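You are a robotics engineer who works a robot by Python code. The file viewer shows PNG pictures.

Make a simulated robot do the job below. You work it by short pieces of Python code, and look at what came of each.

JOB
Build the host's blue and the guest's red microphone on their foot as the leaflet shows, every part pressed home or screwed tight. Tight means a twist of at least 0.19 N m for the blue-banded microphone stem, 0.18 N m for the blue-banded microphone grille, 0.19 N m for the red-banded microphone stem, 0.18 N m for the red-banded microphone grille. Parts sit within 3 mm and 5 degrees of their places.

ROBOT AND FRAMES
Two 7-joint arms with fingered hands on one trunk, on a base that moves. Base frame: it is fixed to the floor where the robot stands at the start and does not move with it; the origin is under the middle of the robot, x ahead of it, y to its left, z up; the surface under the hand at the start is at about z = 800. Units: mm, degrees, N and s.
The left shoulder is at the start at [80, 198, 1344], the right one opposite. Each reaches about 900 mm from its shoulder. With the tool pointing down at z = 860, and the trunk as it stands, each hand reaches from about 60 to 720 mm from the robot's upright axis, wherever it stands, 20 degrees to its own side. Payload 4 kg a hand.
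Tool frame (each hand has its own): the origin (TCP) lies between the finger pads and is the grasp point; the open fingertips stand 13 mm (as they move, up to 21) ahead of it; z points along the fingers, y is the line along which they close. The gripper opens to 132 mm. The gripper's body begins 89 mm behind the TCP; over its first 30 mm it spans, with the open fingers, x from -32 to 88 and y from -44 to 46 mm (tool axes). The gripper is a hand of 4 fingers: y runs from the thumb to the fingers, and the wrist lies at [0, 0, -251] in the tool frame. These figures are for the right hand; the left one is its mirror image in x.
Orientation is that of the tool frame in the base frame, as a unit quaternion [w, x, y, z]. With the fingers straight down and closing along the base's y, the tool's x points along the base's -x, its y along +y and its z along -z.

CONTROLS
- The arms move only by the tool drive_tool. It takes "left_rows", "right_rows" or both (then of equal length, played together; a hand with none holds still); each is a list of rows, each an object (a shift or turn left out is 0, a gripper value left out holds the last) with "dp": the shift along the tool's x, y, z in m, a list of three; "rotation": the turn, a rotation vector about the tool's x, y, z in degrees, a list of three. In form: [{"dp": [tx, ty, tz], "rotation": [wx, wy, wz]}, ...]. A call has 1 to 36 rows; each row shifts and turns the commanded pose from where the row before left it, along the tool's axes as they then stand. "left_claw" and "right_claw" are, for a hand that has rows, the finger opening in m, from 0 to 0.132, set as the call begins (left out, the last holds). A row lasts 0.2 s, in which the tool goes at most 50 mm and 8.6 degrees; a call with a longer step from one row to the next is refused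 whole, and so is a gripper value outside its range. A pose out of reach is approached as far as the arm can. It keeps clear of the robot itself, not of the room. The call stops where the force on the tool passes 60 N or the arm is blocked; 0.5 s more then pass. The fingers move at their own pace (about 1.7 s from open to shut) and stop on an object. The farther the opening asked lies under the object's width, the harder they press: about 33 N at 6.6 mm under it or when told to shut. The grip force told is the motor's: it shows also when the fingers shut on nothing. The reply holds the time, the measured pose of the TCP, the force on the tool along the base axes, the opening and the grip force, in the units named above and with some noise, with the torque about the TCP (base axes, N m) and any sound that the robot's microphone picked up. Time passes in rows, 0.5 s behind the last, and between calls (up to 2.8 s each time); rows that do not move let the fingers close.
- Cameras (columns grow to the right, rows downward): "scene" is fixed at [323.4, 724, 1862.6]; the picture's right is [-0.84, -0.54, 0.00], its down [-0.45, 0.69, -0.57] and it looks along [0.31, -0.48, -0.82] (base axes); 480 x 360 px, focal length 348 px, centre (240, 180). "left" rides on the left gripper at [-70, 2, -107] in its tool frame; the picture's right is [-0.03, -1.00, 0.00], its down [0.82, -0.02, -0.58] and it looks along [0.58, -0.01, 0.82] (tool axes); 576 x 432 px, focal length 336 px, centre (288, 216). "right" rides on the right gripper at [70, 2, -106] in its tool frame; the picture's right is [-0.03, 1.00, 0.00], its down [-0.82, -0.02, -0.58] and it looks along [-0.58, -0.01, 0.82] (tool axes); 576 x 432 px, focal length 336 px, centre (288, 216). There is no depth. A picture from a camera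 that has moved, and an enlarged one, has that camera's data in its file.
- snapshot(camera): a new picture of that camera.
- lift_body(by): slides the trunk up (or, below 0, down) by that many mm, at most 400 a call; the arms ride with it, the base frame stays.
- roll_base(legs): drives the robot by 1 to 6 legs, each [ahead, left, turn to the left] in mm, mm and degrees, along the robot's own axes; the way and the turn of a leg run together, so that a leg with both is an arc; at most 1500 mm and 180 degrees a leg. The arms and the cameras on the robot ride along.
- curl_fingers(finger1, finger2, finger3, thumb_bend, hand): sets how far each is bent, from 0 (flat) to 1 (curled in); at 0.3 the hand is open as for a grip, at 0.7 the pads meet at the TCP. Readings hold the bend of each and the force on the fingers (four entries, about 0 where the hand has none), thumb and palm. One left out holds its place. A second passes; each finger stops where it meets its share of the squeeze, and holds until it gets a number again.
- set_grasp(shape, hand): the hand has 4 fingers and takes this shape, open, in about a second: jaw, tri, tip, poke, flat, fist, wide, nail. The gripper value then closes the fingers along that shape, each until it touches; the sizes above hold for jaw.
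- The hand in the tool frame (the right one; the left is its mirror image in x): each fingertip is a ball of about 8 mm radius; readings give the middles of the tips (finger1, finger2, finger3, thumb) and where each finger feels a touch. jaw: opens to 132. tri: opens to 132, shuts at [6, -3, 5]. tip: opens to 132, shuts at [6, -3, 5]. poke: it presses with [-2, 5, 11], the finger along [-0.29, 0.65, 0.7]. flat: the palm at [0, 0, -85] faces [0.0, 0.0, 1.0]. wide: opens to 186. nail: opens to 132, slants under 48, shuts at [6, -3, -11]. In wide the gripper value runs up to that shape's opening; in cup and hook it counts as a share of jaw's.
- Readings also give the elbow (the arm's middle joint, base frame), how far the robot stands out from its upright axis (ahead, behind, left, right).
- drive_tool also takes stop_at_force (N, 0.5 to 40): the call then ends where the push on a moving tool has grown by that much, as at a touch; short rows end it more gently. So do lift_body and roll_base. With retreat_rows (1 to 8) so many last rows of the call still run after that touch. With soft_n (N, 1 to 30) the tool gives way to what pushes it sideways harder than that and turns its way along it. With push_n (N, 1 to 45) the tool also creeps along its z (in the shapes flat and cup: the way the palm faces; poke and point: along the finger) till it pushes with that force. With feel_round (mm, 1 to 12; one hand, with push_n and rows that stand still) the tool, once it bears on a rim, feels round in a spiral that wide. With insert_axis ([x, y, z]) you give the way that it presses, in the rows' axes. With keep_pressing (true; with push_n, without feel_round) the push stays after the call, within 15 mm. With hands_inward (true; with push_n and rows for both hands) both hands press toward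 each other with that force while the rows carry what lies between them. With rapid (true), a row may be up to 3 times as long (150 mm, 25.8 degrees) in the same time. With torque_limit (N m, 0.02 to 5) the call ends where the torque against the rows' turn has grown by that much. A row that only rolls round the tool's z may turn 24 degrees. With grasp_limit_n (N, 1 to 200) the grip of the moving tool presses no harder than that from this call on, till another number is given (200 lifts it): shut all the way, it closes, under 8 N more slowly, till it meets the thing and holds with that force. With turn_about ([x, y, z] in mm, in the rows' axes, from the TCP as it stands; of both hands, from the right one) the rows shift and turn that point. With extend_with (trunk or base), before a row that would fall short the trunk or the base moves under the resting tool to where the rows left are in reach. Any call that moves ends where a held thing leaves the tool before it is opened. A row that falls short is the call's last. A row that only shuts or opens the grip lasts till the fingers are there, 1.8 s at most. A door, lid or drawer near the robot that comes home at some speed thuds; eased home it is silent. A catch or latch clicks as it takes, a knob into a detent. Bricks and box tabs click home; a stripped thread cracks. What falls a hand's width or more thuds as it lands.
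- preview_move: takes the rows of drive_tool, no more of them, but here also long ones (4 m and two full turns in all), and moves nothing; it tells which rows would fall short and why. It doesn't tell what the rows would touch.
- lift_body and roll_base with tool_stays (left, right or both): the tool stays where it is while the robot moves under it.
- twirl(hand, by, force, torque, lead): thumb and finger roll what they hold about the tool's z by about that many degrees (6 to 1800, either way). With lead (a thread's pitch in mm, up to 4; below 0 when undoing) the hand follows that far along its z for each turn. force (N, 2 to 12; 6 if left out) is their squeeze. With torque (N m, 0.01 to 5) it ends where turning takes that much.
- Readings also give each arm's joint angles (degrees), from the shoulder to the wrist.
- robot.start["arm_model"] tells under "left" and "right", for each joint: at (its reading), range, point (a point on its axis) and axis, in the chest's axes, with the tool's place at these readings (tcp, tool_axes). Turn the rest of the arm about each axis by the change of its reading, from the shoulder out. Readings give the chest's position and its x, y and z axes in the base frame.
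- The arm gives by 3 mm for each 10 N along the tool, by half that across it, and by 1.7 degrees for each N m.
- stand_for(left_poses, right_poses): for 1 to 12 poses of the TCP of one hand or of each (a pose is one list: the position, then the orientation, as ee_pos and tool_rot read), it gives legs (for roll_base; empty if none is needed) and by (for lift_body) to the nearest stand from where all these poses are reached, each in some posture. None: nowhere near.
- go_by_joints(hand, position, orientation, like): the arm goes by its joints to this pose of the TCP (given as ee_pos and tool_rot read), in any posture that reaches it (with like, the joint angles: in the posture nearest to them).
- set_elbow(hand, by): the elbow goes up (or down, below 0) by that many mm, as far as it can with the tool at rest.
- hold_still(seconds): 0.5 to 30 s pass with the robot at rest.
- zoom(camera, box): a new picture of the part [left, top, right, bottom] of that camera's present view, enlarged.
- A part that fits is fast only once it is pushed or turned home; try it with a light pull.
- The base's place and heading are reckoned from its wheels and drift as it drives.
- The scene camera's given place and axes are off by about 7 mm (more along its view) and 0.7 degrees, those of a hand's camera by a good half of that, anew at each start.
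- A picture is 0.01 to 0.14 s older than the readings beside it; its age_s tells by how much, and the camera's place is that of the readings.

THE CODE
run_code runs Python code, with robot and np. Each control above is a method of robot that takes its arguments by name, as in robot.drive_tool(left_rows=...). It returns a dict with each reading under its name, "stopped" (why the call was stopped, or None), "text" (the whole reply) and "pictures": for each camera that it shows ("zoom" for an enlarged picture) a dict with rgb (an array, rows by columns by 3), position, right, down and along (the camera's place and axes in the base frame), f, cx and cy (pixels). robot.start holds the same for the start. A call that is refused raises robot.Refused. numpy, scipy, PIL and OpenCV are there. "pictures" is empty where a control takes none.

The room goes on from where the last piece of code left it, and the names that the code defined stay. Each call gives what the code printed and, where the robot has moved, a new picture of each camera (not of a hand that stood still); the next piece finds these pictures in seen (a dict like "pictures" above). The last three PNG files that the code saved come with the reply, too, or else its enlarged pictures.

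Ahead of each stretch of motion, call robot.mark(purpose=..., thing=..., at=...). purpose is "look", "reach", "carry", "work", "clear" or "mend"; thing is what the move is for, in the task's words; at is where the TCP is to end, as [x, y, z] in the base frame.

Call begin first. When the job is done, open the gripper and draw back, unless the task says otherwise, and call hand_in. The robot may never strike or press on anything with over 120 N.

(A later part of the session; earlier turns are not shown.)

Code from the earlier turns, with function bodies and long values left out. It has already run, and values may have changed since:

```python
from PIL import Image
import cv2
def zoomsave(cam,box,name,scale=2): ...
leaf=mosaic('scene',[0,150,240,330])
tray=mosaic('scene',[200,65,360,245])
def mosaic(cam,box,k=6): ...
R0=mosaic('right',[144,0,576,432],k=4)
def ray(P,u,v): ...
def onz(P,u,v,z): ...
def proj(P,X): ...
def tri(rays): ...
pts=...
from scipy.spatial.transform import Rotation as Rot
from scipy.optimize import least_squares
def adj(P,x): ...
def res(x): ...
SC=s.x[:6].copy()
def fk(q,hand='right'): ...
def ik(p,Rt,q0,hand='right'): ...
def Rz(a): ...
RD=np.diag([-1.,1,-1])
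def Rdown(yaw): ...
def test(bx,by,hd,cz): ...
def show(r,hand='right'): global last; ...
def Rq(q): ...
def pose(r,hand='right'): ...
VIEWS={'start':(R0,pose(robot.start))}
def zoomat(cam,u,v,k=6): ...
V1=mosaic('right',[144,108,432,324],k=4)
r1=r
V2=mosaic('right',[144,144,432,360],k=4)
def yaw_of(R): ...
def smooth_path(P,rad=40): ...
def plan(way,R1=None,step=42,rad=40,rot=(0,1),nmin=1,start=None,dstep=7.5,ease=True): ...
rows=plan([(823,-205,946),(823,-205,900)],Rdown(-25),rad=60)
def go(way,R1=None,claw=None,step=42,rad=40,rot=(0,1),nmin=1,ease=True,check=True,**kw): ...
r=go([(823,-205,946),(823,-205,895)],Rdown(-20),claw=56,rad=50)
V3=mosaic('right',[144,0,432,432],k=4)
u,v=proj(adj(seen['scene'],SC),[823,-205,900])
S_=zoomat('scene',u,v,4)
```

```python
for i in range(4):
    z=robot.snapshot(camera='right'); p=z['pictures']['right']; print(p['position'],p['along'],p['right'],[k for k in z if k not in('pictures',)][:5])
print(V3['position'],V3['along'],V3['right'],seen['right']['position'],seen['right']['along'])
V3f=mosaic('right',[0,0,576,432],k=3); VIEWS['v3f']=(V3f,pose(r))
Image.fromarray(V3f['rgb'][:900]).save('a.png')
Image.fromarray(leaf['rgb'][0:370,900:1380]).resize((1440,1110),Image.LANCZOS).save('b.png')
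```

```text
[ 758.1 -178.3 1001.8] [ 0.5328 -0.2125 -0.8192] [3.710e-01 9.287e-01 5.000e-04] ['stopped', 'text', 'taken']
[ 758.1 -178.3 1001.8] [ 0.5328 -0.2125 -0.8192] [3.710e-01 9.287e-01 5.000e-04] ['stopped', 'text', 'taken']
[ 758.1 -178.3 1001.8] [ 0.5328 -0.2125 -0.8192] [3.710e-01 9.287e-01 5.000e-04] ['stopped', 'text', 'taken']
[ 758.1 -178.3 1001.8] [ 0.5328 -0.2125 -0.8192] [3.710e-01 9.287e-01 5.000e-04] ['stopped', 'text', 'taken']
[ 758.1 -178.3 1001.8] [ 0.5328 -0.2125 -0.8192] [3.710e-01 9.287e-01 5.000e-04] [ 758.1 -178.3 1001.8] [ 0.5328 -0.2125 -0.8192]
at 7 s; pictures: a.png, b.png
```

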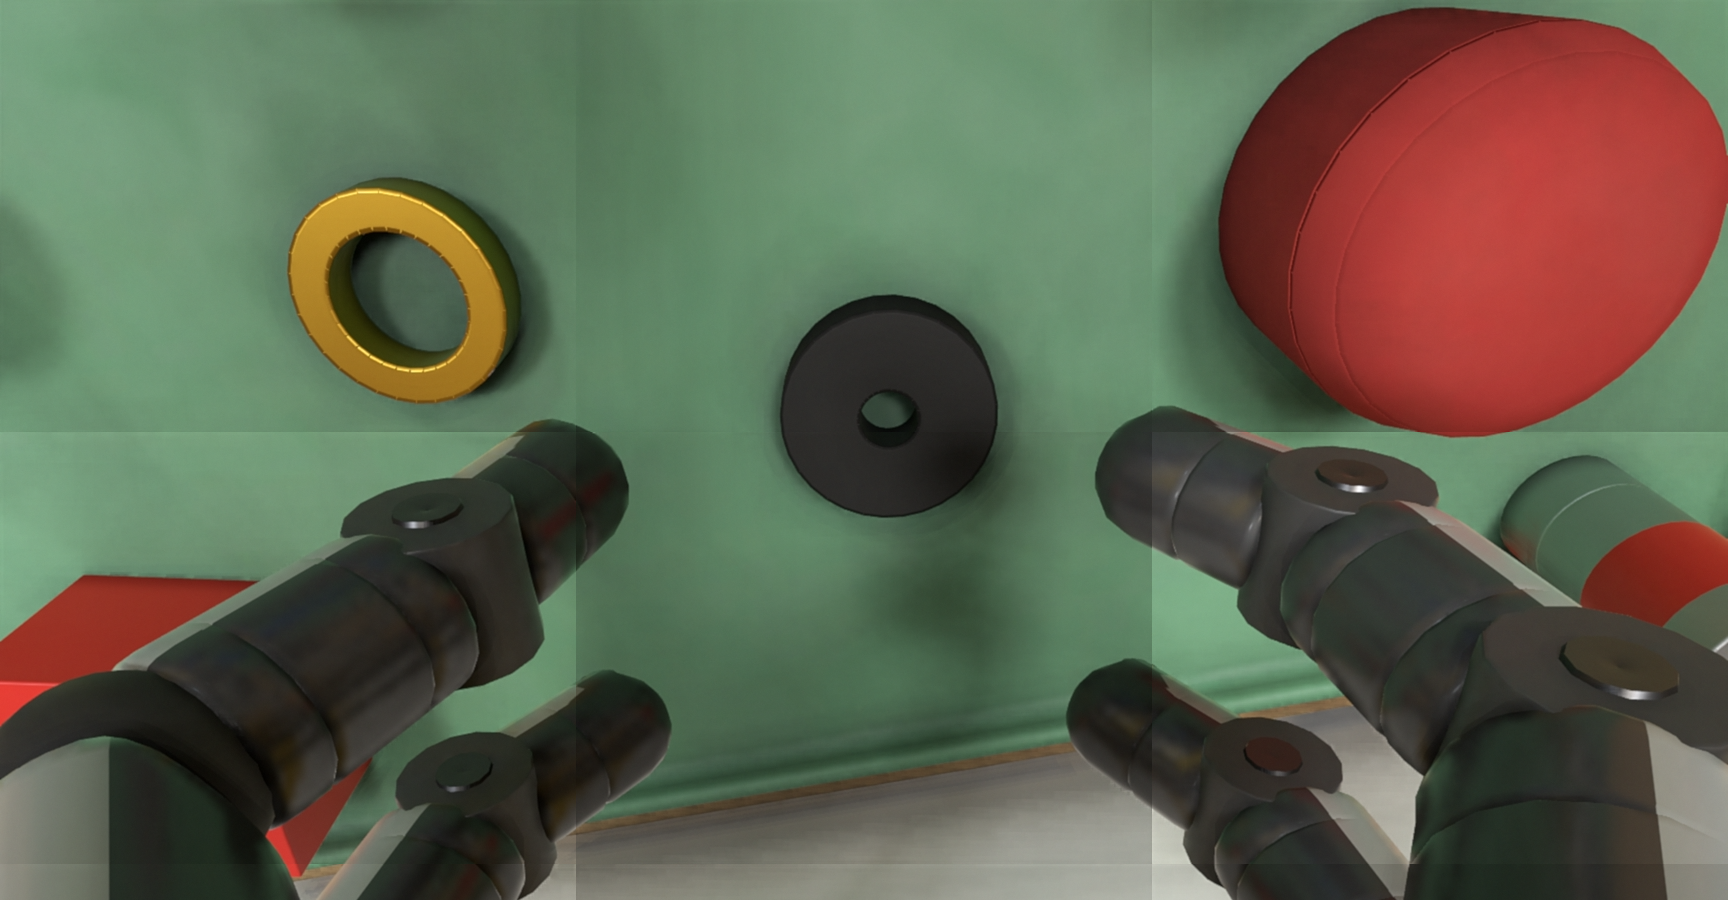

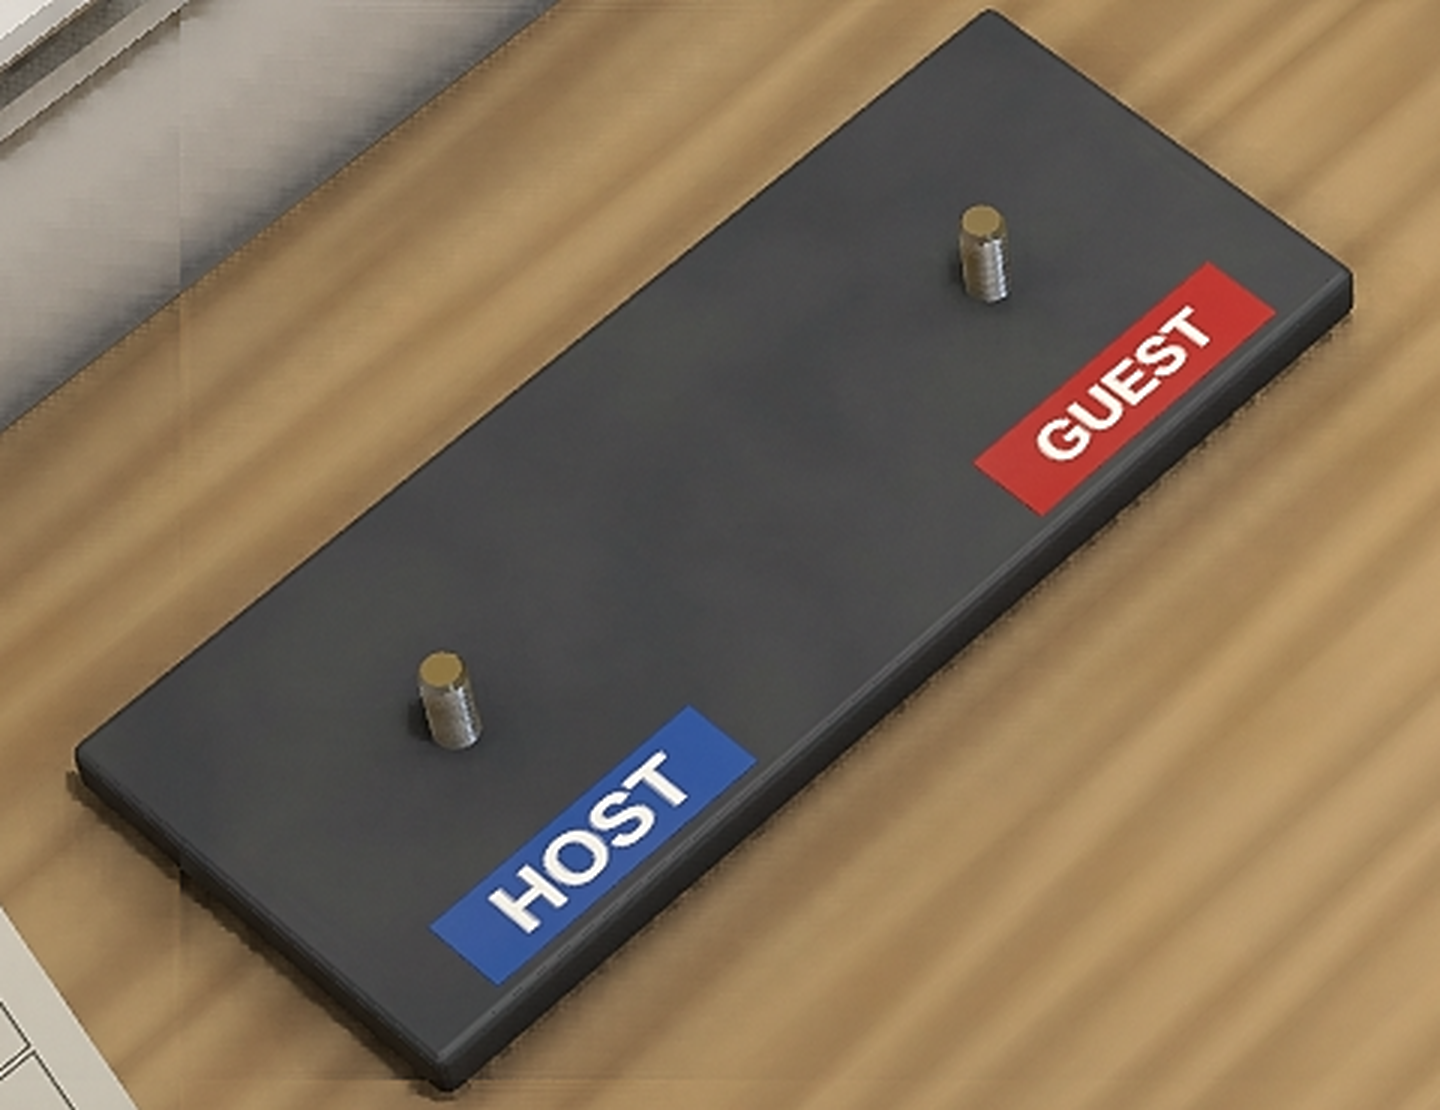

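```python
def hadj(P,x):
    Q=dict(P); Rc=np.stack([P['right'],P['down'],P['along']],1)
    U,_,Vt=np.linalg.svd(Rc); Rc=U@Vt
    Q['position']=np.array(P['position'])+Rc@x[:3]
    Rn=Rc@Rot.from_rotvec(np.radians(x[3:6])).as_matrix()
    Q['right'],Q['down'],Q['along']=Rn.T
    return Q
CAMS={'leaf':leaf,'tray':tray,'R0':R0,'v1':V1,'v2':V2,'v3':V3,'v3f':V3f}
KIND={'leaf':'s','tray':'s','R0':'r0','v1':'v1','v2':'v2','v3':'v3','v3f':'v3'}
OBS=[]
lab={'G1':((1275,313),(434,181),(409,164)),'G2':((1209,262),(381,236),(348,226)),'G3':((974,463),(591,401),(593,403)),'G4':((1041,516),(644,353),(655,352)),
'H1':((757,761),(847,521),(887,531)),'H2':((689,705),(794,561),(824,572)),'H3':((429,928),(946,680),(994,695)),'H4':((498,985),(998,645),(1053,659)),
'sG':((982,220),(405,442),(377,461)),'sH':((441,668),(804,728),(836,759))}
for k,(a,b,c) in lab.items():
    OBS+=[(k,'leaf',(900+a[0]/3,a[1]/3),0.6),(k,'v1',b,1.2),(k,'v2',c,1.2)]
for k,(a,b) in pts.items():
    OBS+=[(k,'tray',(a[0]/1.5,a[1]/1.5),0.8),(k,'R0',(b[0]+100,b[1]+300),2)]
OBS+=[('washB','v3',(609,557),1.5),('ringB','v3f',(398,299),2)]
TIPOBS=[('v3',pose(r),np.array(t_),uv,6) for t_,uv in (((18,35.8,5),(975,632)),((18,-35.8,5),(172,650)),((-18,35.8,5),(922,955)),((-18,-35.8,5),(243,970)))]
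FLAT=[['G1','G2','G3','G4','H1','H2','H3','H4'],['sG','sH'],[n for n in pts if n.startswith('cube')],['washA','washB'],['cupB','cupR']]
HE=np.zeros(6)
def bundle(verbose=True):
    global SC,HE,PT,DV
    names=sorted({o[0] for o in OBS}); I={n:i for i,n in enumerate(names)}
    kinds=sorted({KIND[o[1]] for o in OBS}-{'s'}); J={n:i for i,n in enumerate(kinds)}
    def cam(x,c):
        k=KIND[c]
        if k=='s': return adj(CAMS[c],x[:6])
        return adj(hadj(CAMS[c],x[6:12]),x[12+6*J[k]:18+6*J[k]])
    x0=np.r_[SC,HE,np.zeros(6*len(kinds))]; n0=len(x0)
    X0=[]
    for n in names:
        rs=[ray(cam(x0,o[1]),*o[2]) for o in OBS if o[0]==n]; X0.append(tri(rs)[0])
    def res(x):
        X=x[n0:].reshape(-1,3); C={c:cam(x,c) for c in {o[1] for o in OBS}}
        out=[(proj(C[o[1]],X[I[o[0]]])-o[2])/o[3] for o in OBS]
        out+=[x[:3]/7,x[3:6]/0.6,x[6:9]/2.5,x[9:12]/0.3]
        for k in kinds:
            sg=[4,4,.3,.06,.06,.4] if k=='r0' else [.3,.3,.3,.06,.06,.06]
            out.append(x[12+6*J[k]:18+6*J[k]]/sg)
        for g in FLAT:
            z=np.array([X[I[n],2] for n in g]); out.append((z-z.mean())/0.15)
        for c,(p,R),t_,uv,sg in TIPOBS:
            out.append((proj(hadj(CAMS[c],x[6:12]),p+R@t_)-uv)/sg)
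        return np.concatenate(out)
    s=least_squares(res,np.r_[x0,np.ravel(X0)])
    SC=s.x[:6];HE=s.x[6:12];PT={n:s.x[n0:].reshape(-1,3)[I[n]] for n in names}
    DV={k:s.x[12+6*J[k]:18+6*J[k]] for k in kinds}
    cov=np.linalg.inv(s.jac.T@s.jac); sd=np.sqrt(np.diag(cov))
    print('cost',round(s.cost,1),'n',len(s.fun),'SC',SC.round(2),'HE',HE.round(2),'sd',sd[6:12].round(2))
    if verbose:
        for k in kinds: print(k,DV[k].round(2))
        for n in names: print(n,PT[n].round(1),sd[n0+3*I[n]:n0+3*I[n]+3].round(1))
    for o,e in zip(OBS,s.fun[:2*len(OBS)].reshape(-1,2)):
        if np.abs(e).max()>2.5: print('outlier',o,e.round(1))
    print('tips',s.fun[-2*len(TIPOBS):].round(1))
bundle()
```

```text
cost 17.8 n 190 SC [-1.05  5.57  6.47 -0.41  0.36 -0.43] HE [-2.66 -0.65  0.69  0.5   0.16  0.14] sd [0.56 0.42 0.86 0.13 0.2  0.13]
r0 [ 1.29  1.2  -0.03 -0.    0.02  0.45]
v1 [-0.19  0.08 -0.02  0.03  0.04  0.02]
v2 [ 0.18 -0.15  0.06 -0.01 -0.03 -0.03]
v3 [ 0.01  0.05 -0.03  0.01 -0.    0.01]
G1 [796.9 101.4 816.4] [1.  0.7 1.7]
G2 [816.4  98.2 816.5] [1.1 0.7 1.7]
G3 [827.4 167.2 816.5] [1.3 0.9 1.7]
G4 [807.8 170.4 816.4] [1.2 0.9 1.7]
H1 [820.8 249.7 816.5] [1.3 1.2 1.7]
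H2 [840.4 246.4 816.4] [1.4 1.2 1.7]
H3 [851.4 315.4 816.4] [1.6 1.5 1.7]
H4 [831.9 318.3 816.4] [1.5 1.5 1.7]
bodyR [ 719.9 -431.3  911.1] [1.4 1.5 1.5]
cellA [ 517.8 -244.8  855.5] [1.1 1.3 1.6]
cubeB [ 617.9 -182.3  845.5] [0.9 0.9 1.5]
cubeB_c1 [ 642.5 -208.8  845.5] [0.9 1.  1.5]
cubeB_c2 [ 591.1 -206.1  845.4] [1.  1.  1.5]
cubeR [ 832.3 -370.3  845.5] [1.2 1.3 1.5]
cubeR_c1 [ 844.8 -403.8  845.5] [1.3 1.4 1.5]
cubeR_c2 [ 798.5 -383.7  845.5] [1.2 1.3 1.5]
cubeR_c3 [ 819.5 -336.   845.5] [1.2 1.2 1.5]
cubeR_c4 [ 865.2 -356.3  845.5] [1.3 1.3 1.5]
cupB [ 725.9 -369.3  844.7] [1.2 1.3 1.7]
cupR [ 528.8 -393.1  844.7] [1.3 1.6 1.7]
ringB [ 773.5 -276.6  815.7] [0.8 0.9 1.6]
sG [851.8 127.6 837.9] [1.3 0.8 1.6]
sH [875.9 275.7 837.8] [1.6 1.3 1.6]
washA [ 625.8 -379.5  815.4] [1.2 1.4 1.6]
washB [ 827.3 -202.8  815.4] [0.9 0.6 1.6]
tips [-0.2  0.5  0.   0.8  0.4 -0.6 -0.5 -0.6]
at 7 s; pictures: none, as the robot has not moved
```

```python
from scipy.ndimage import map_coordinates, gaussian_filter
def circ(c,rad,th,Rm=None):
    v=np.stack([rad*np.cos(th),rad*np.sin(th),0*th],-1)
    if Rm is not None: v=v@Rm.T
    return np.asarray(c)+v
def fitcirc(P,c,rad,free='xyr',arc=None,search=(14,6,3),Rm=None,n=90,minc=3):
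    """horizontal circle; arc=(a0,a1) degrees from the direction towards the camera"""
    img=gaussian_filter(P['rgb'].astype(float),(1,1,0)); c=np.array(c,float)
    d=P['position']-c
    if Rm is not None: d=Rm.T@d
    a=np.arctan2(d[1],d[0]); arcs=arc or [(-180,180)]
    if not hasattr(arcs[0],'__len__'): arcs=[arcs]
    th=np.concatenate([a+np.radians(np.linspace(a0,a1,max(6,int(n*(a1-a0)/360)))) for a0,a1 in arcs])
    par=np.r_[c,rad]; idx=['xyzr'.index(k) for k in free]
    for S in search:
        uv=proj(P,circ(par[:3],par[3],th,Rm)); t=proj(P,circ(par[:3],par[3],th+0.01,Rm))-uv
        nn=np.stack([t[:,1],-t[:,0]],1); nn/=np.linalg.norm(nn,axis=1)[:,None]
        s_=np.arange(-S,S+.01,0.25); Q=uv[:,None]+s_[None,:,None]*nn[:,None]
        prof=np.stack([map_coordinates(img[...,k],[Q[...,1]-.5,Q[...,0]-.5],order=1,mode='nearest') for k in range(3)],-1)
        g=np.linalg.norm(np.gradient(prof,axis=1),axis=2)*4
        j=(g*np.exp(-0.5*(s_/(S*0.9))**2)).argmax(1); E=Q[np.arange(len(th)),j]; gm=g[np.arange(len(th)),j]
        ok=(gm>minc*0.3)&(E[:,0]>2)&(E[:,1]>2)&(E[:,0]<img.shape[1]-2)&(E[:,1]<img.shape[0]-2)
        def f(x):
            p=par.copy();p[idx]=x
            return ((proj(P,circ(p[:3],p[3],th,Rm))-E)*nn).sum(1)[ok]
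        s=least_squares(f,par[idx],loss='cauchy',f_scale=1.0); par[idx]=s.x
    DRAW.append((P,proj(P,circ(par[:3],par[3],th,Rm))))
    return par, float(np.median(np.abs(s.fun)))
DRAW=[]
def overlay(P,name,scale=2,crop=None,extra=()):
    global DRAW
    im=cv2.resize(P['rgb'],None,fx=scale,fy=scale,interpolation=cv2.INTER_CUBIC).copy()
    for Q,uv in DRAW:
        if Q['rgb'] is P['rgb']:
            for u,v in uv: cv2.circle(im,(int(u*scale*16-8),int(v*scale*16-8)),20,(255,0,255),-1,cv2.LINE_AA,4)
    for uv in extra:
        for u,v in np.atleast_2d(uv): cv2.circle(im,(int(u*scale*16-8),int(v*scale*16-8)),20,(0,255,255),-1,cv2.LINE_AA,4)
    if crop: im=im[int(crop[1]*scale):int(crop[3]*scale),int(crop[0]*scale):int(crop[2]*scale)]
    Image.fromarray(im).save(name)
def look(X,k=6,cam='right'):
    base=robot.snapshot(camera=cam)['pictures'][cam]
    A=(lambda P:hadj(P,HE)) if cam=='right' else (lambda P:adj(P,SC))
    u,v=proj(A(base),X); raw=zoomat(cam,u,v,k); P=A(raw); P['raw']=raw; return P
P=look(PT['washB'])
a,e=fitcirc(P,PT['washB'],21,arc=(80,280)); print('top',a.round(2),e)
b,e=fitcirc(P,[a[0],a[1],807],a[3],free='z',arc=(-60,60)); print('bottom',b.round(2),e)
c,e=fitcirc(P,a[:3],6,free='r',arc=(-70,70)); print('hole',c.round(2),e)
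d,e=fitcirc(P,[a[0],a[1],807],c[3],free='z',arc=(130,230)); print('hole bottom',d.round(2),e)
overlay(P,'a.png')
P2=look(PT['ringB'],5)
a,e=fitcirc(P2,PT['ringB'],19,arc=(80,280)); print('ring top',a.round(2),e)
b,e=fitcirc(P2,[a[0],a[1],807],a[3],free='z',arc=(-60,60)); print('bottom',b.round(2),e)
c,e=fitcirc(P2,a[:3],12,free='r',arc=(-70,70)); print('hole',c.round(2),e)
overlay(P2,'b.png')
```

```text
top [ 827.77 -203.    815.44   21.03] 0.19467037829434672
bottom [ 827.77 -203.    805.48   21.03] 0.24984862250634016
hole [ 827.77 -203.    815.44    6.2 ] 0.2282423286438461
hole bottom [ 827.77 -203.    803.87    6.2 ] 0.35787852800180964
ring top [ 773.9  -276.93  815.66   19.03] 0.08423462223055814
bottom [ 773.9  -276.93  805.88   19.03] 0.2367638124039218
hole [ 773.9  -276.93  815.66   12.7 ] 0.5232323416028436
at 7 s; pictures: a.png, b.png
```

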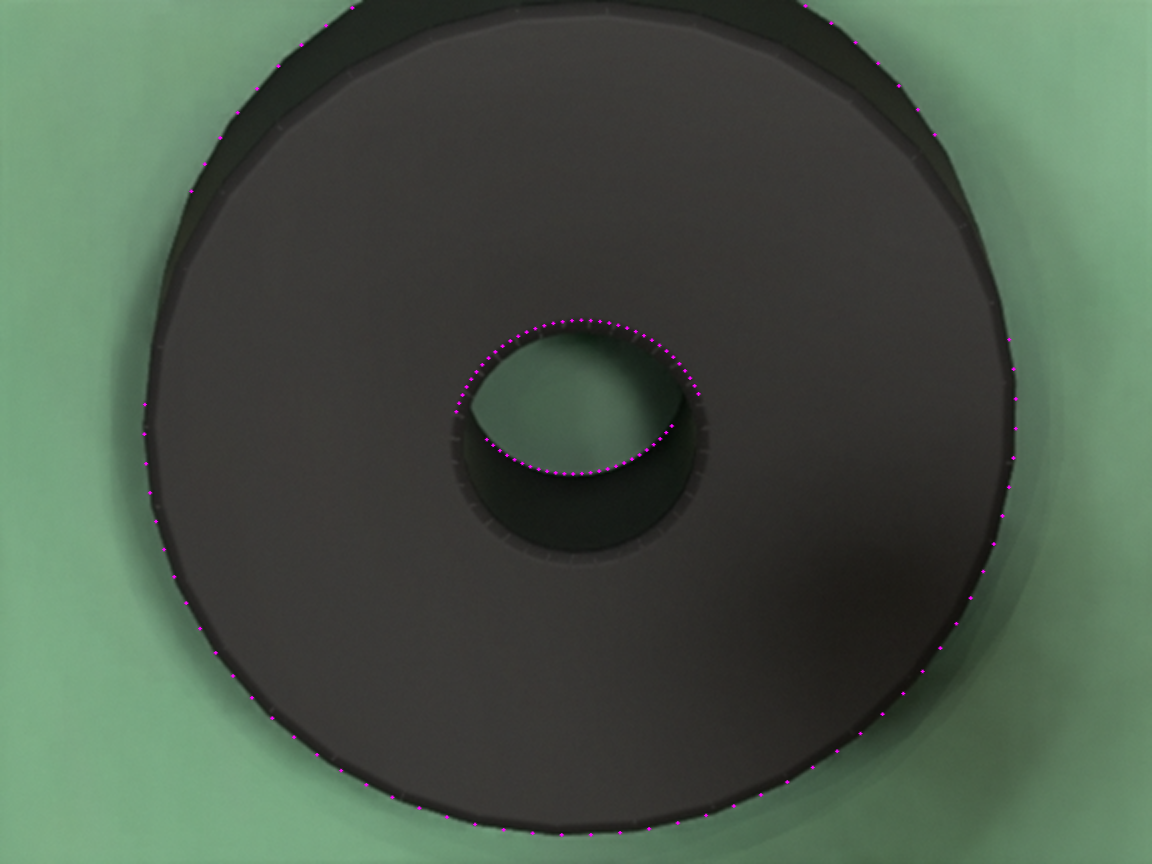

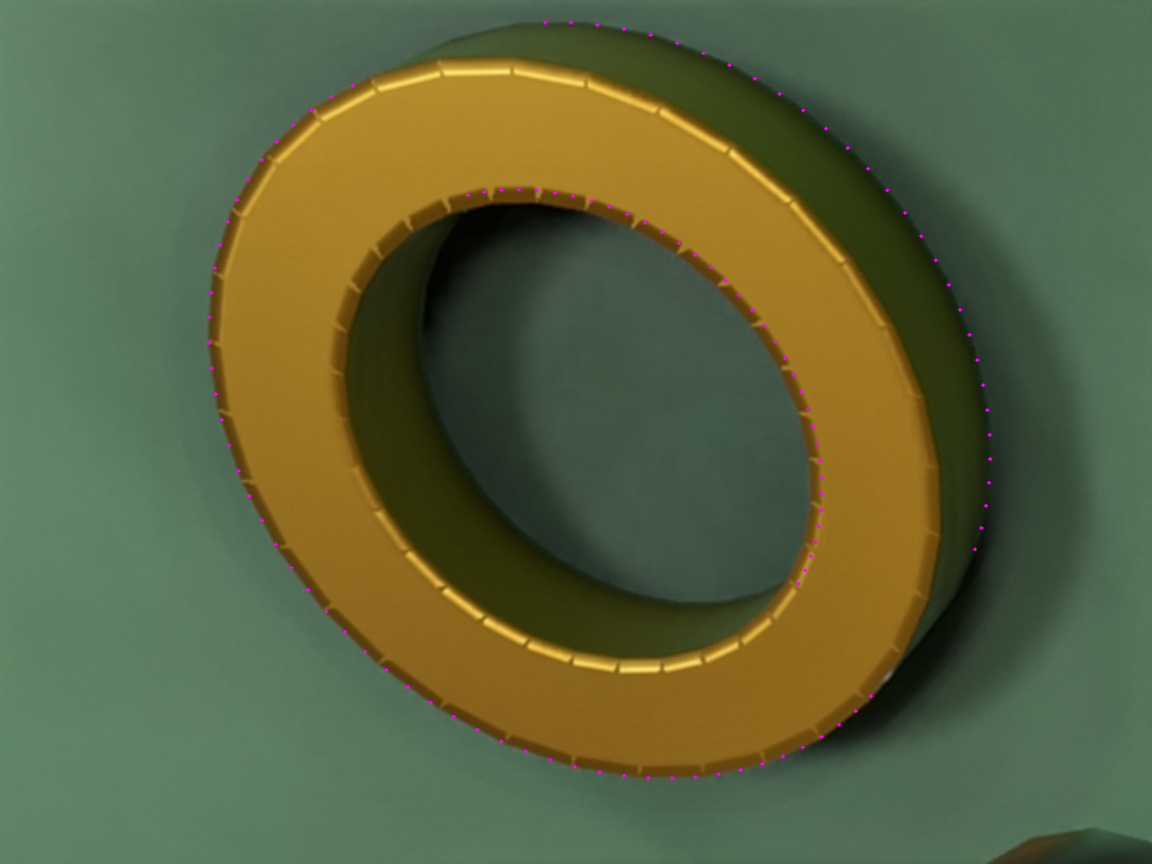

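```python
robot.mark(purpose='reach',thing='black washer',at=[827.8,-203,819])
r=go([(827.8,-203,865),(827.8,-203,825)],Rdown(-52),claw=43,step=16,rad=15,rot=(0,0.65))
print(r['right_fingertips'],r['right_finger forces'])
P=look(PT['washB'],3)
a,e=fitcirc(P,[827.8,-203,815.4],21,arc=[(80,110),(160,200),(250,280)],search=(20,8,3)); print('top',a.round(2),e)
b,e=fitcirc(P,[a[0],a[1],805.5],21.03,free='xy',arc=(-35,35)); print('bottom',b.round(2),e)
overlay(P,'a.png')
```

```text
t 9.6 stop: None | pos [828.0, -202.1, 824.9] q [0.003, 0.435, 0.901, -0.003] F [0.0, -0.3, -0.3] T [0.0, 0.01, -0.02] w 42.6 g 0.1
[[18.0, 28.9, 4.8], [-18.4, 29.5, 4.9], [-18.4, -28.9, 4.6], [18.0, -29.1, 4.9]] [0.0, 0.0, 0.0, 0.0, 0.1, 0.0]
top [ 827.54 -204.19  815.4    21.56] 0.02839257236744811
bottom [ 827.11 -203.68  805.5    21.03] 0.21349358622875608
at 10 s; pictures: scene, right, a.png
```

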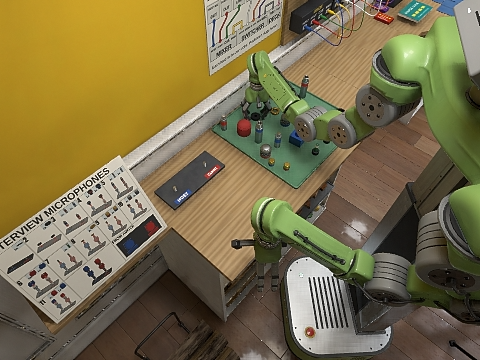

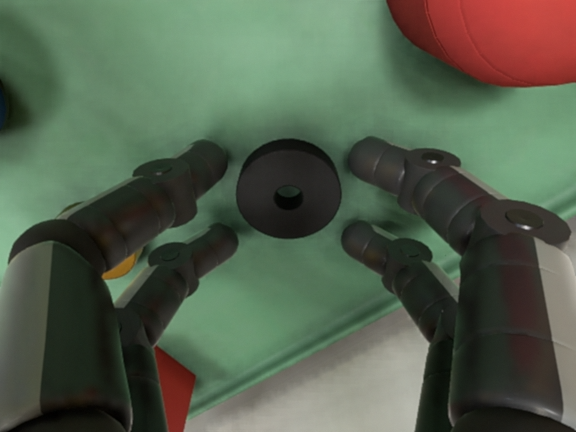

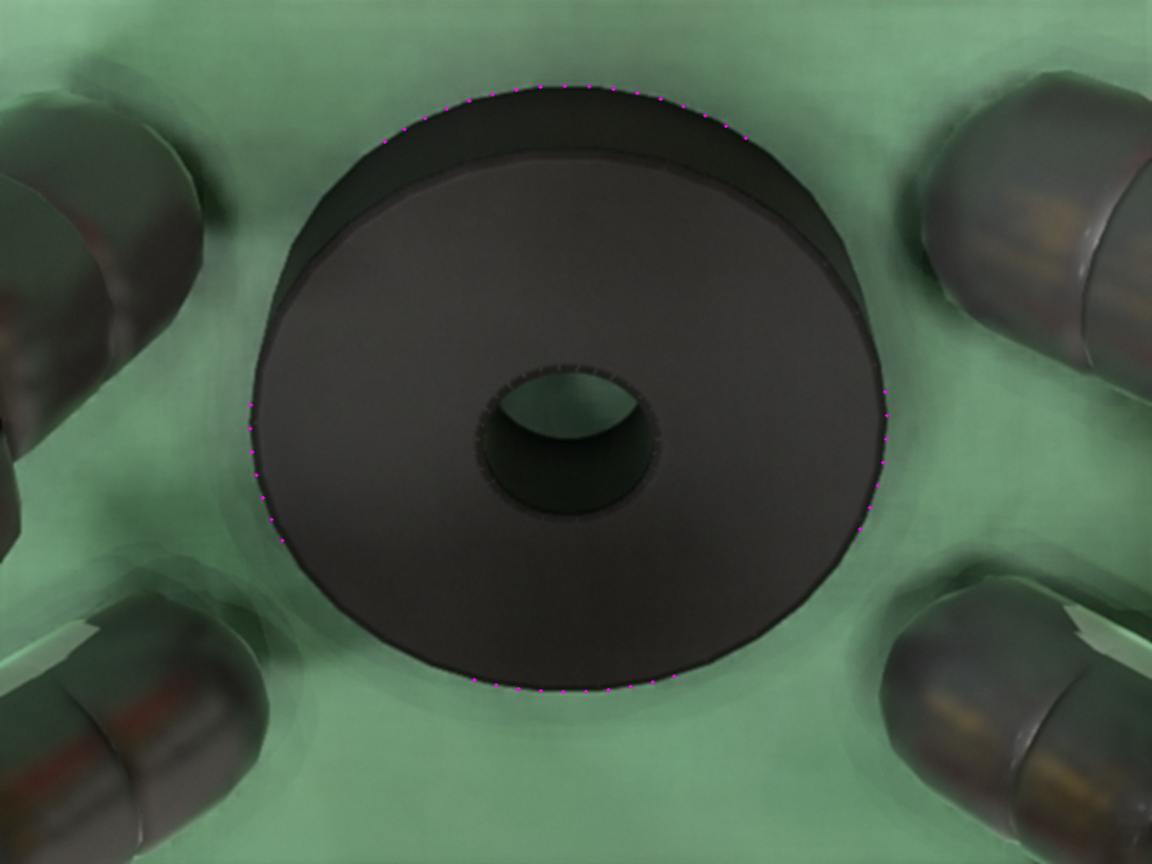

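```python
P4=P['raw']; r4=r; print(P4['position'],P4['along'])
def down(d,f=2.0,step=1.0,dxy=(0,0),**kw):
    p,R=pose(last); n=int(np.ceil(abs(d)/step)); v=np.array([0,0,-d])/n
    rows=[{'dp':(R.T@(v+(np.r_[dxy,0]/min(2,n) if i<2 else 0))/1000).tolist()} for i in range(n)]
    r=robot.drive_tool(right_rows=rows,stop_at_force=f,**kw); show(r); return r
r=down(9,f=2,step=1.0)
print(r['text'])
```

```text
[ 785.3 -144.7  932.4] [ 0.3505 -0.4667 -0.812 ]
t 11.6 stop: stopped in row 7 (right hand): the force on the tool changed by as much as was asked; the commanded pose now lies on the row's line, as far along as the tool got | pos [829.0, -201.3, 819.8] q [0.003, 0.434, 0.901, -0.002] F [0.5, -0.2, 1.3] T [0.0, 0.02, 0.01] w 42.6 g 0.0
t: 11.6
left_ee_pos: [451.0, 380.2, 946.7]
left_tool_rot: [-0.002, -0.305, 0.952, 0.0]
left_ft_force: [0.1, 0.0, 0.3]
left_wrist_torque: [-0.01, -0.02, 0.01]
left_width: 132.0
left_grasp_force: 0.2
left_shape: jaw
left_bend: [0.3, 0.3, 0.3, 0.3]
left_finger forces: [0.1, 0.0, 0.0, 0.1, 0.1, 0.1]
left_fingertips: [[-17.5, 74.2, 5.2], [18.0, 74.3, 5.4], [18.2, -73.7, 4.5], [-17.2, -74.4, 4.9]]
left_joint angles: [-23.1, -42.0, 94.0, 66.1, 105.6, 164.1, -141.3]
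left_elbow: [170.8, 317.9, 1088.3]
right_ee_pos: [829.0, -201.3, 819.8]
right_tool_rot: [0.003, 0.434, 0.901, -0.002]
right_ft_force: [0.5, -0.2, 1.3]
right_wrist_torque: [0.0, 0.02, 0.01]
right_width: 42.6
right_grasp_force: 0.0
right_shape: jaw
right_bend: [0.57, 0.57, 0.57, 0.57]
right_finger forces: [0.8, 0.1, 0.0, 0.0, 0.0, 0.0]
right_fingertips: [[18.0, 28.9, 4.8], [-18.4, 29.5, 4.9], [-18.4, -28.9, 4.6], [18.0, -29.1, 4.9]]
right_touch: [[21.0, 28.6, 14.4], -, -, -]
right_joint angles: [57.6, 22.5, 17.8, 65.0, 131.0, 132.7, 70.6]
right_elbow: [545.9, -88.8, 1026.6]
right joints allow a turn about the tool's z of: [100.0, -250.0]
trunk travel left (down, up): [-697.0, 143.0]
robot x, y, heading: [184.0, 96.8, 35.7]
stands out: [478.0, 275.0, 314.0, 676.0]
chest position: [180.7, 103.3, 1287.4]
chest axes: [[0.8139, 0.581, -0.0014], [-0.581, 0.8139, 0.0014], [0.002, -0.0004, 1.0]]
stopped in row 7 (right hand): the force on the tool changed by as much as was asked; the commanded pose now lies on the row's line, as far along as the tool got
at 12 s; pictures: scene, right
```

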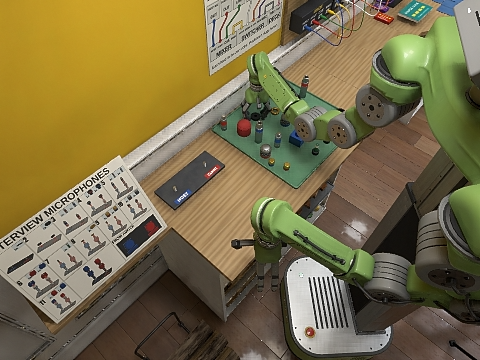

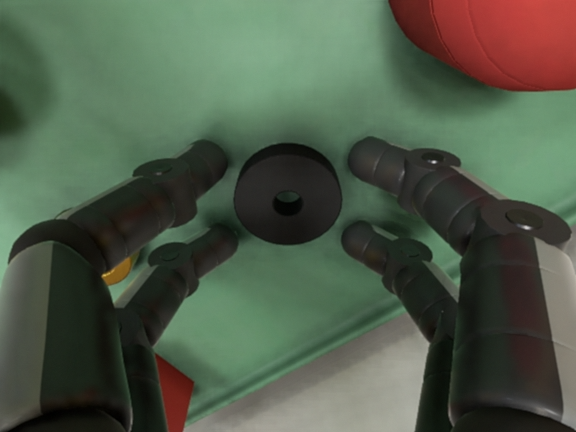

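```python
P=look(PT['washB'],3); P5=P['raw']; r5=r
def campose(raw):
    Rc=np.stack([raw['right'],raw['down'],raw['along']],1); U,_,Vt=np.linalg.svd(Rc); return np.array(raw['position']),U@Vt
for raw,rr in ((R0,robot.start),(V1,r1),(P4,r4),(P5,r5)):
    pc,Rc=campose(raw);p,R=pose(rr); print((R.T@(pc-p)).round(2),(R.T@Rc[:,2]).round(4),(R.T@Rc[:,0]).round(4))
for raw in (V3,P4,P5):
    Q=hadj(raw,HE)
    a,e=fitcirc(Q,[827.5,-202.5,816.5],21,arc=[(80,110),(150,210),(250,280)],search=(20,8,3)); 
    b,e2=fitcirc(Q,[a[0],a[1],807],a[3],free='z',arc=(-50,50)); 
    c,e3=fitcirc(Q,[a[0],a[1],817],5.9,free='xyr',search=(8,4,2))
    print('top',a.round(2),e,'bottom',b[2].round(2),c.round(2))
overlay(Q,'a.png')
```

```text
[  69.98    1.3  -107.94] [-0.5737 -0.0147  0.8189] [-0.0255  0.9997  0.    ]
[  67.92    2.34 -106.33] [-0.5773 -0.0137  0.8164] [-0.0263  0.9997 -0.0018]
[  70.64    1.96 -108.08] [-0.5769 -0.0135  0.8167] [-0.0262  0.9997 -0.002 ]
[  69.86    0.82 -107.5 ] [-0.5763 -0.0156  0.8171] [-2.620e-02  9.997e-01  7.000e-04]
top [ 827.35 -202.88  816.5    20.92] 0.06119989278306393 bottom 806.75 [ 827.14 -202.51  817.      5.81]
top [ 827.11 -203.63  816.5    21.35] 0.0362365955081876 bottom 806.48 [ 826.63 -203.5   817.      5.95]
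top [ 826.53 -203.64  816.5    21.09] 0.19289748102293985 bottom 806.74 [ 826.07 -203.56  817.      5.87]
at 12 s; pictures: a.png
```

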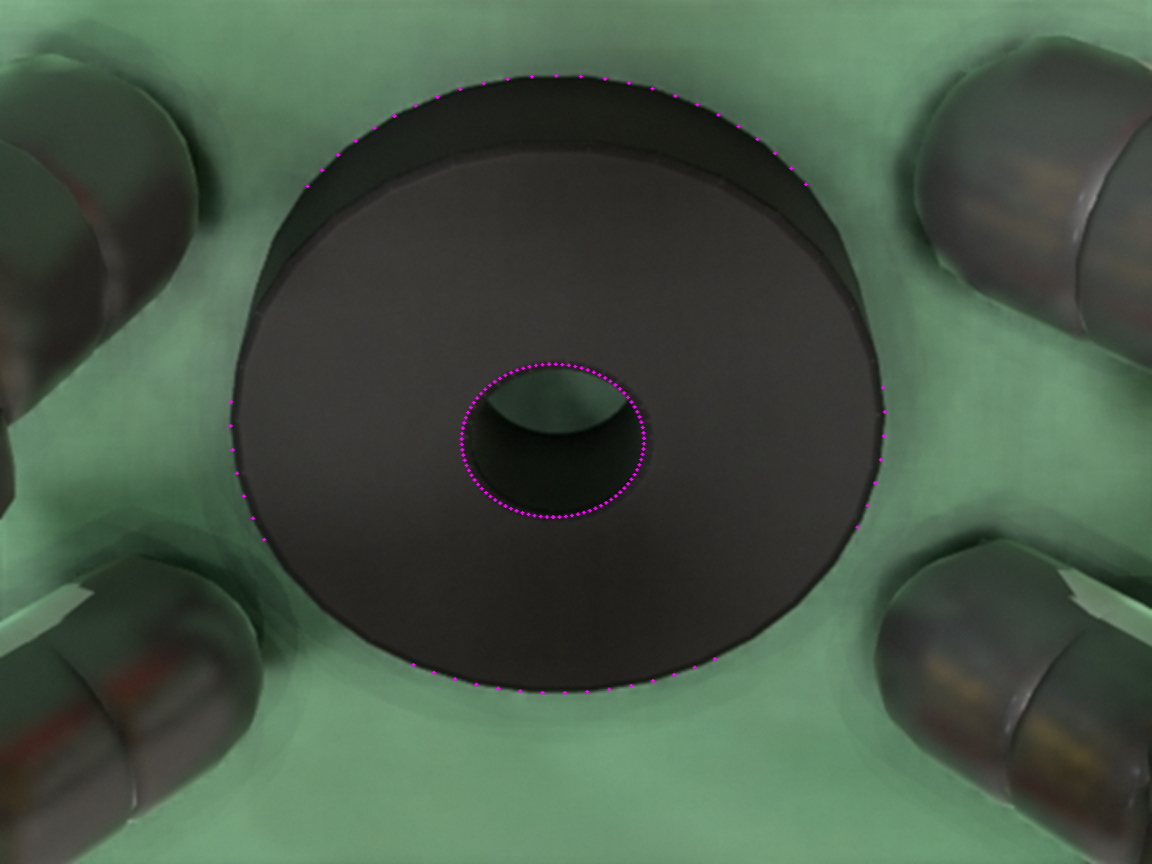

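```python
MP=np.array([70,1.8,-106.6]); MR=np.stack([[-0.026,0.9996,0],[0,0,0],[-0.5760,-0.0148,0.8173]],1); MR[:,1]=np.cross(MR[:,2],MR[:,0]); U,_,Vt=np.linalg.svd(MR); MR=U@Vt
def cam2tool(raw):
    pc,Rc=campose(raw); R=Rc@MR.T; return pc-R@MP,R
def meanR(Rs,w=None): return Rot.from_matrix(np.array(Rs)).mean(weights=w).as_matrix()
# commanded-pose tracker
c4,c5=cam2tool(P4),cam2tool(P5)
CP=np.r_[np.mean([c4[0][:2],c5[0][:2],pose(r4)[0][:2],pose(r5)[0][:2]],0),(c5[0][2]+pose(r5)[0][2])/2]
CR=meanR([c4[1],c5[1],pose(r4)[1],pose(r5)[1]]); CV=np.array([.12,.12,.25]); CVR=0.02
print(CP,yaw_of(CR),CR[:,2])
def meas(r):
    p,R=pose(r); n=1
    if 'right' in r.get('pictures',{}):
        p2,R2=cam2tool(r['pictures']['right']); p=(p+p2)/2; R=meanR([R,R2]); n=2
    return p,R,n
def track(r,rows=None,lost=(),about=None,q=0.02):
    global CP,CR,CV,CVR
    for row in rows or []:
        Rn=CR@Rot.from_rotvec(np.radians(row.get('rotation',[0,0,0]))).as_matrix()
        a=np.zeros(3) if about is None else np.array(about,float)
        CP=CP+CR@(a+np.array(row.get('dp',[0,0,0]))*1000)-Rn@a; CR=Rn
    p,R,n=meas(r); F=np.array(r['right_ft_force'])
    if np.linalg.norm(F)>3: p=p-F*[.15,.15,.3]
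    CV=CV+q; CVR+=0.002
    for k in lost:
        if k=='r': CVR=100
        else: CV['xyz'.index(k)]=100
    inn=p-CP; w=Rot.from_matrix(R@CR.T).as_rotvec()
    for k in range(3):
        if abs(inn[k])>2.5: CV[k]=100
    if np.degrees(np.linalg.norm(w))>1.0: CVR=100
    K=CV/(CV+0.5/n); CP=CP+K*inn; CV=CV*(1-K)
    Kr=CVR/(CVR+0.03/n); CR=Rot.from_rotvec(w*Kr).as_matrix()@CR; CVR*=1-Kr
    print('   cmd',CP.round(1),'yaw',round(yaw_of(CR),1),'tilt',np.degrees(CR[:2,2]).round(2),'innov',inn.round(1),np.degrees(w).round(2))
def drive(rows,lost=(),q=0.02,**kw):
    r=robot.drive_tool(right_rows=rows,**kw); show(r)
    if r['stopped'] and not lost: lost='xyzr'
    track(r,rows,lost,kw.get('turn_about'),q); return r
def go(way,R1=None,claw=None,step=42,rad=40,rot=(0,1),nmin=1,ease=True,check=True,**kw):
    rows=plan(way,R1,step,rad,rot,nmin,start=(CP,CR),ease=ease)
    if check:
        pv=robot.preview_move(right_rows=rows)['text']
        if 'every row is in reach' not in pv: raise RuntimeError('PREVIEW '+pv)
    if claw is not None: kw['right_claw']=claw/1000
    return drive(rows,q=0.02+np.linalg.norm(np.array(way[-1])-CP)*0.0003,**kw)
def shift(v,n=1): return [{'dp':(CR.T@np.array(v,float)/n/1000).tolist()} for i in range(n)]
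def down(d,f=2.0,step=1.0,**kw):
    return drive(shift([0,0,-d],int(np.ceil(abs(d)/step))),lost='z',stop_at_force=f,**kw)
def still(n=1): return [{'dp':[0,0,0]} for i in range(n)]
def fingers(r=None):
    r=r or last; print('   tips',r['right_fingertips'],'ff',r['right_finger forces'],'touch',r.get('right_touch'))
def toolcam(raw):
    Q=dict(raw); Q['position']=MP.copy(); Q['right'],Q['down'],Q['along']=MR.T; return hadj(Q,HE)
def worldcam(raw,p=None,R=None):
    p=CP if p is None else p; R=CR if R is None else R
    Q=dict(raw); Q['position']=p+R@MP; Q['right'],Q['down'],Q['along']=(R@MR).T; return hadj(Q,HE)
robot.mark(purpose='reach',thing='black washer',at=[827.2,-203,820])
r=drive(shift([827.2-CP[0],-203-CP[1],0.3])+still(4),right_claw=0.015,grasp_limit_n=14); fingers()
```

```text
[ 828.30266551 -201.74394712  820.26661299] -51.49614528601669 [ 0.00368724 -0.00723654 -0.99996702]
t 12.9 stop: None | pos [828.0, -202.0, 820.8] q [0.002, 0.435, 0.9, -0.002] F [0.2, -0.5, 0.0] T [-0.01, 0.01, 0.0] w 25.7 g 10.1
   cmd [ 827.4 -202.8  820.6] yaw -51.5 tilt [ 0.17 -0.37] innov [0.8 1.  0.2] [ 0.11  0.1  -0.1 ]
   tips [[17.5, 20.3, 4.4], [-17.4, 16.2, 3.0], [-18.6, -14.9, 3.2], [20.0, -18.4, 5.6]] ff [9.0, 6.5, 5.4, 0.1, 9.4, 0.1] touch [[16.1, 15.4, 4.0], [-13.8, 12.2, 3.6], [-14.3, -12.7, 3.3], [16.1, -14.6, 3.9]]
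at 13 s; pictures: scene, right
```

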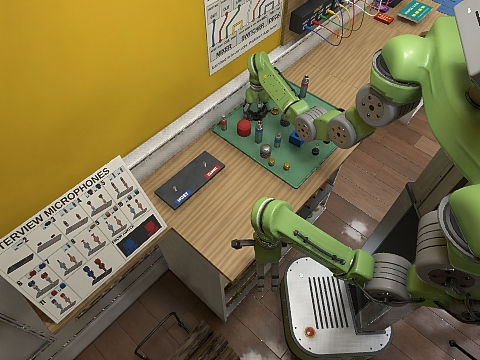

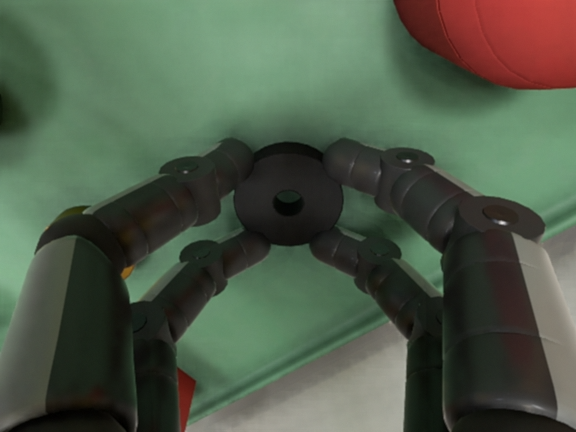

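```python
raw=zoomat('right',288,195,3); Q=toolcam(raw)
a,e=fitcirc(Q,[0,0,4],21,free='xyz',arc=[(78,100),(160,200),(260,282)],search=(20,8,3)); print(a.round(2),e)
b,e=fitcirc(Q,[a[0],a[1],a[2]+9.5],21,free='z',arc=(-25,25)); print(b.round(2),e)
overlay(Q,'a.png',extra=[proj(Q,np.array(r['right_fingertips']))])
```

```text
[ 1.04 -2.02  2.33 21.  ] 0.07636906137458391
[ 1.04 -2.02 12.53 21.  ] 0.003651665516728293
at 13 s; pictures: a.png
```

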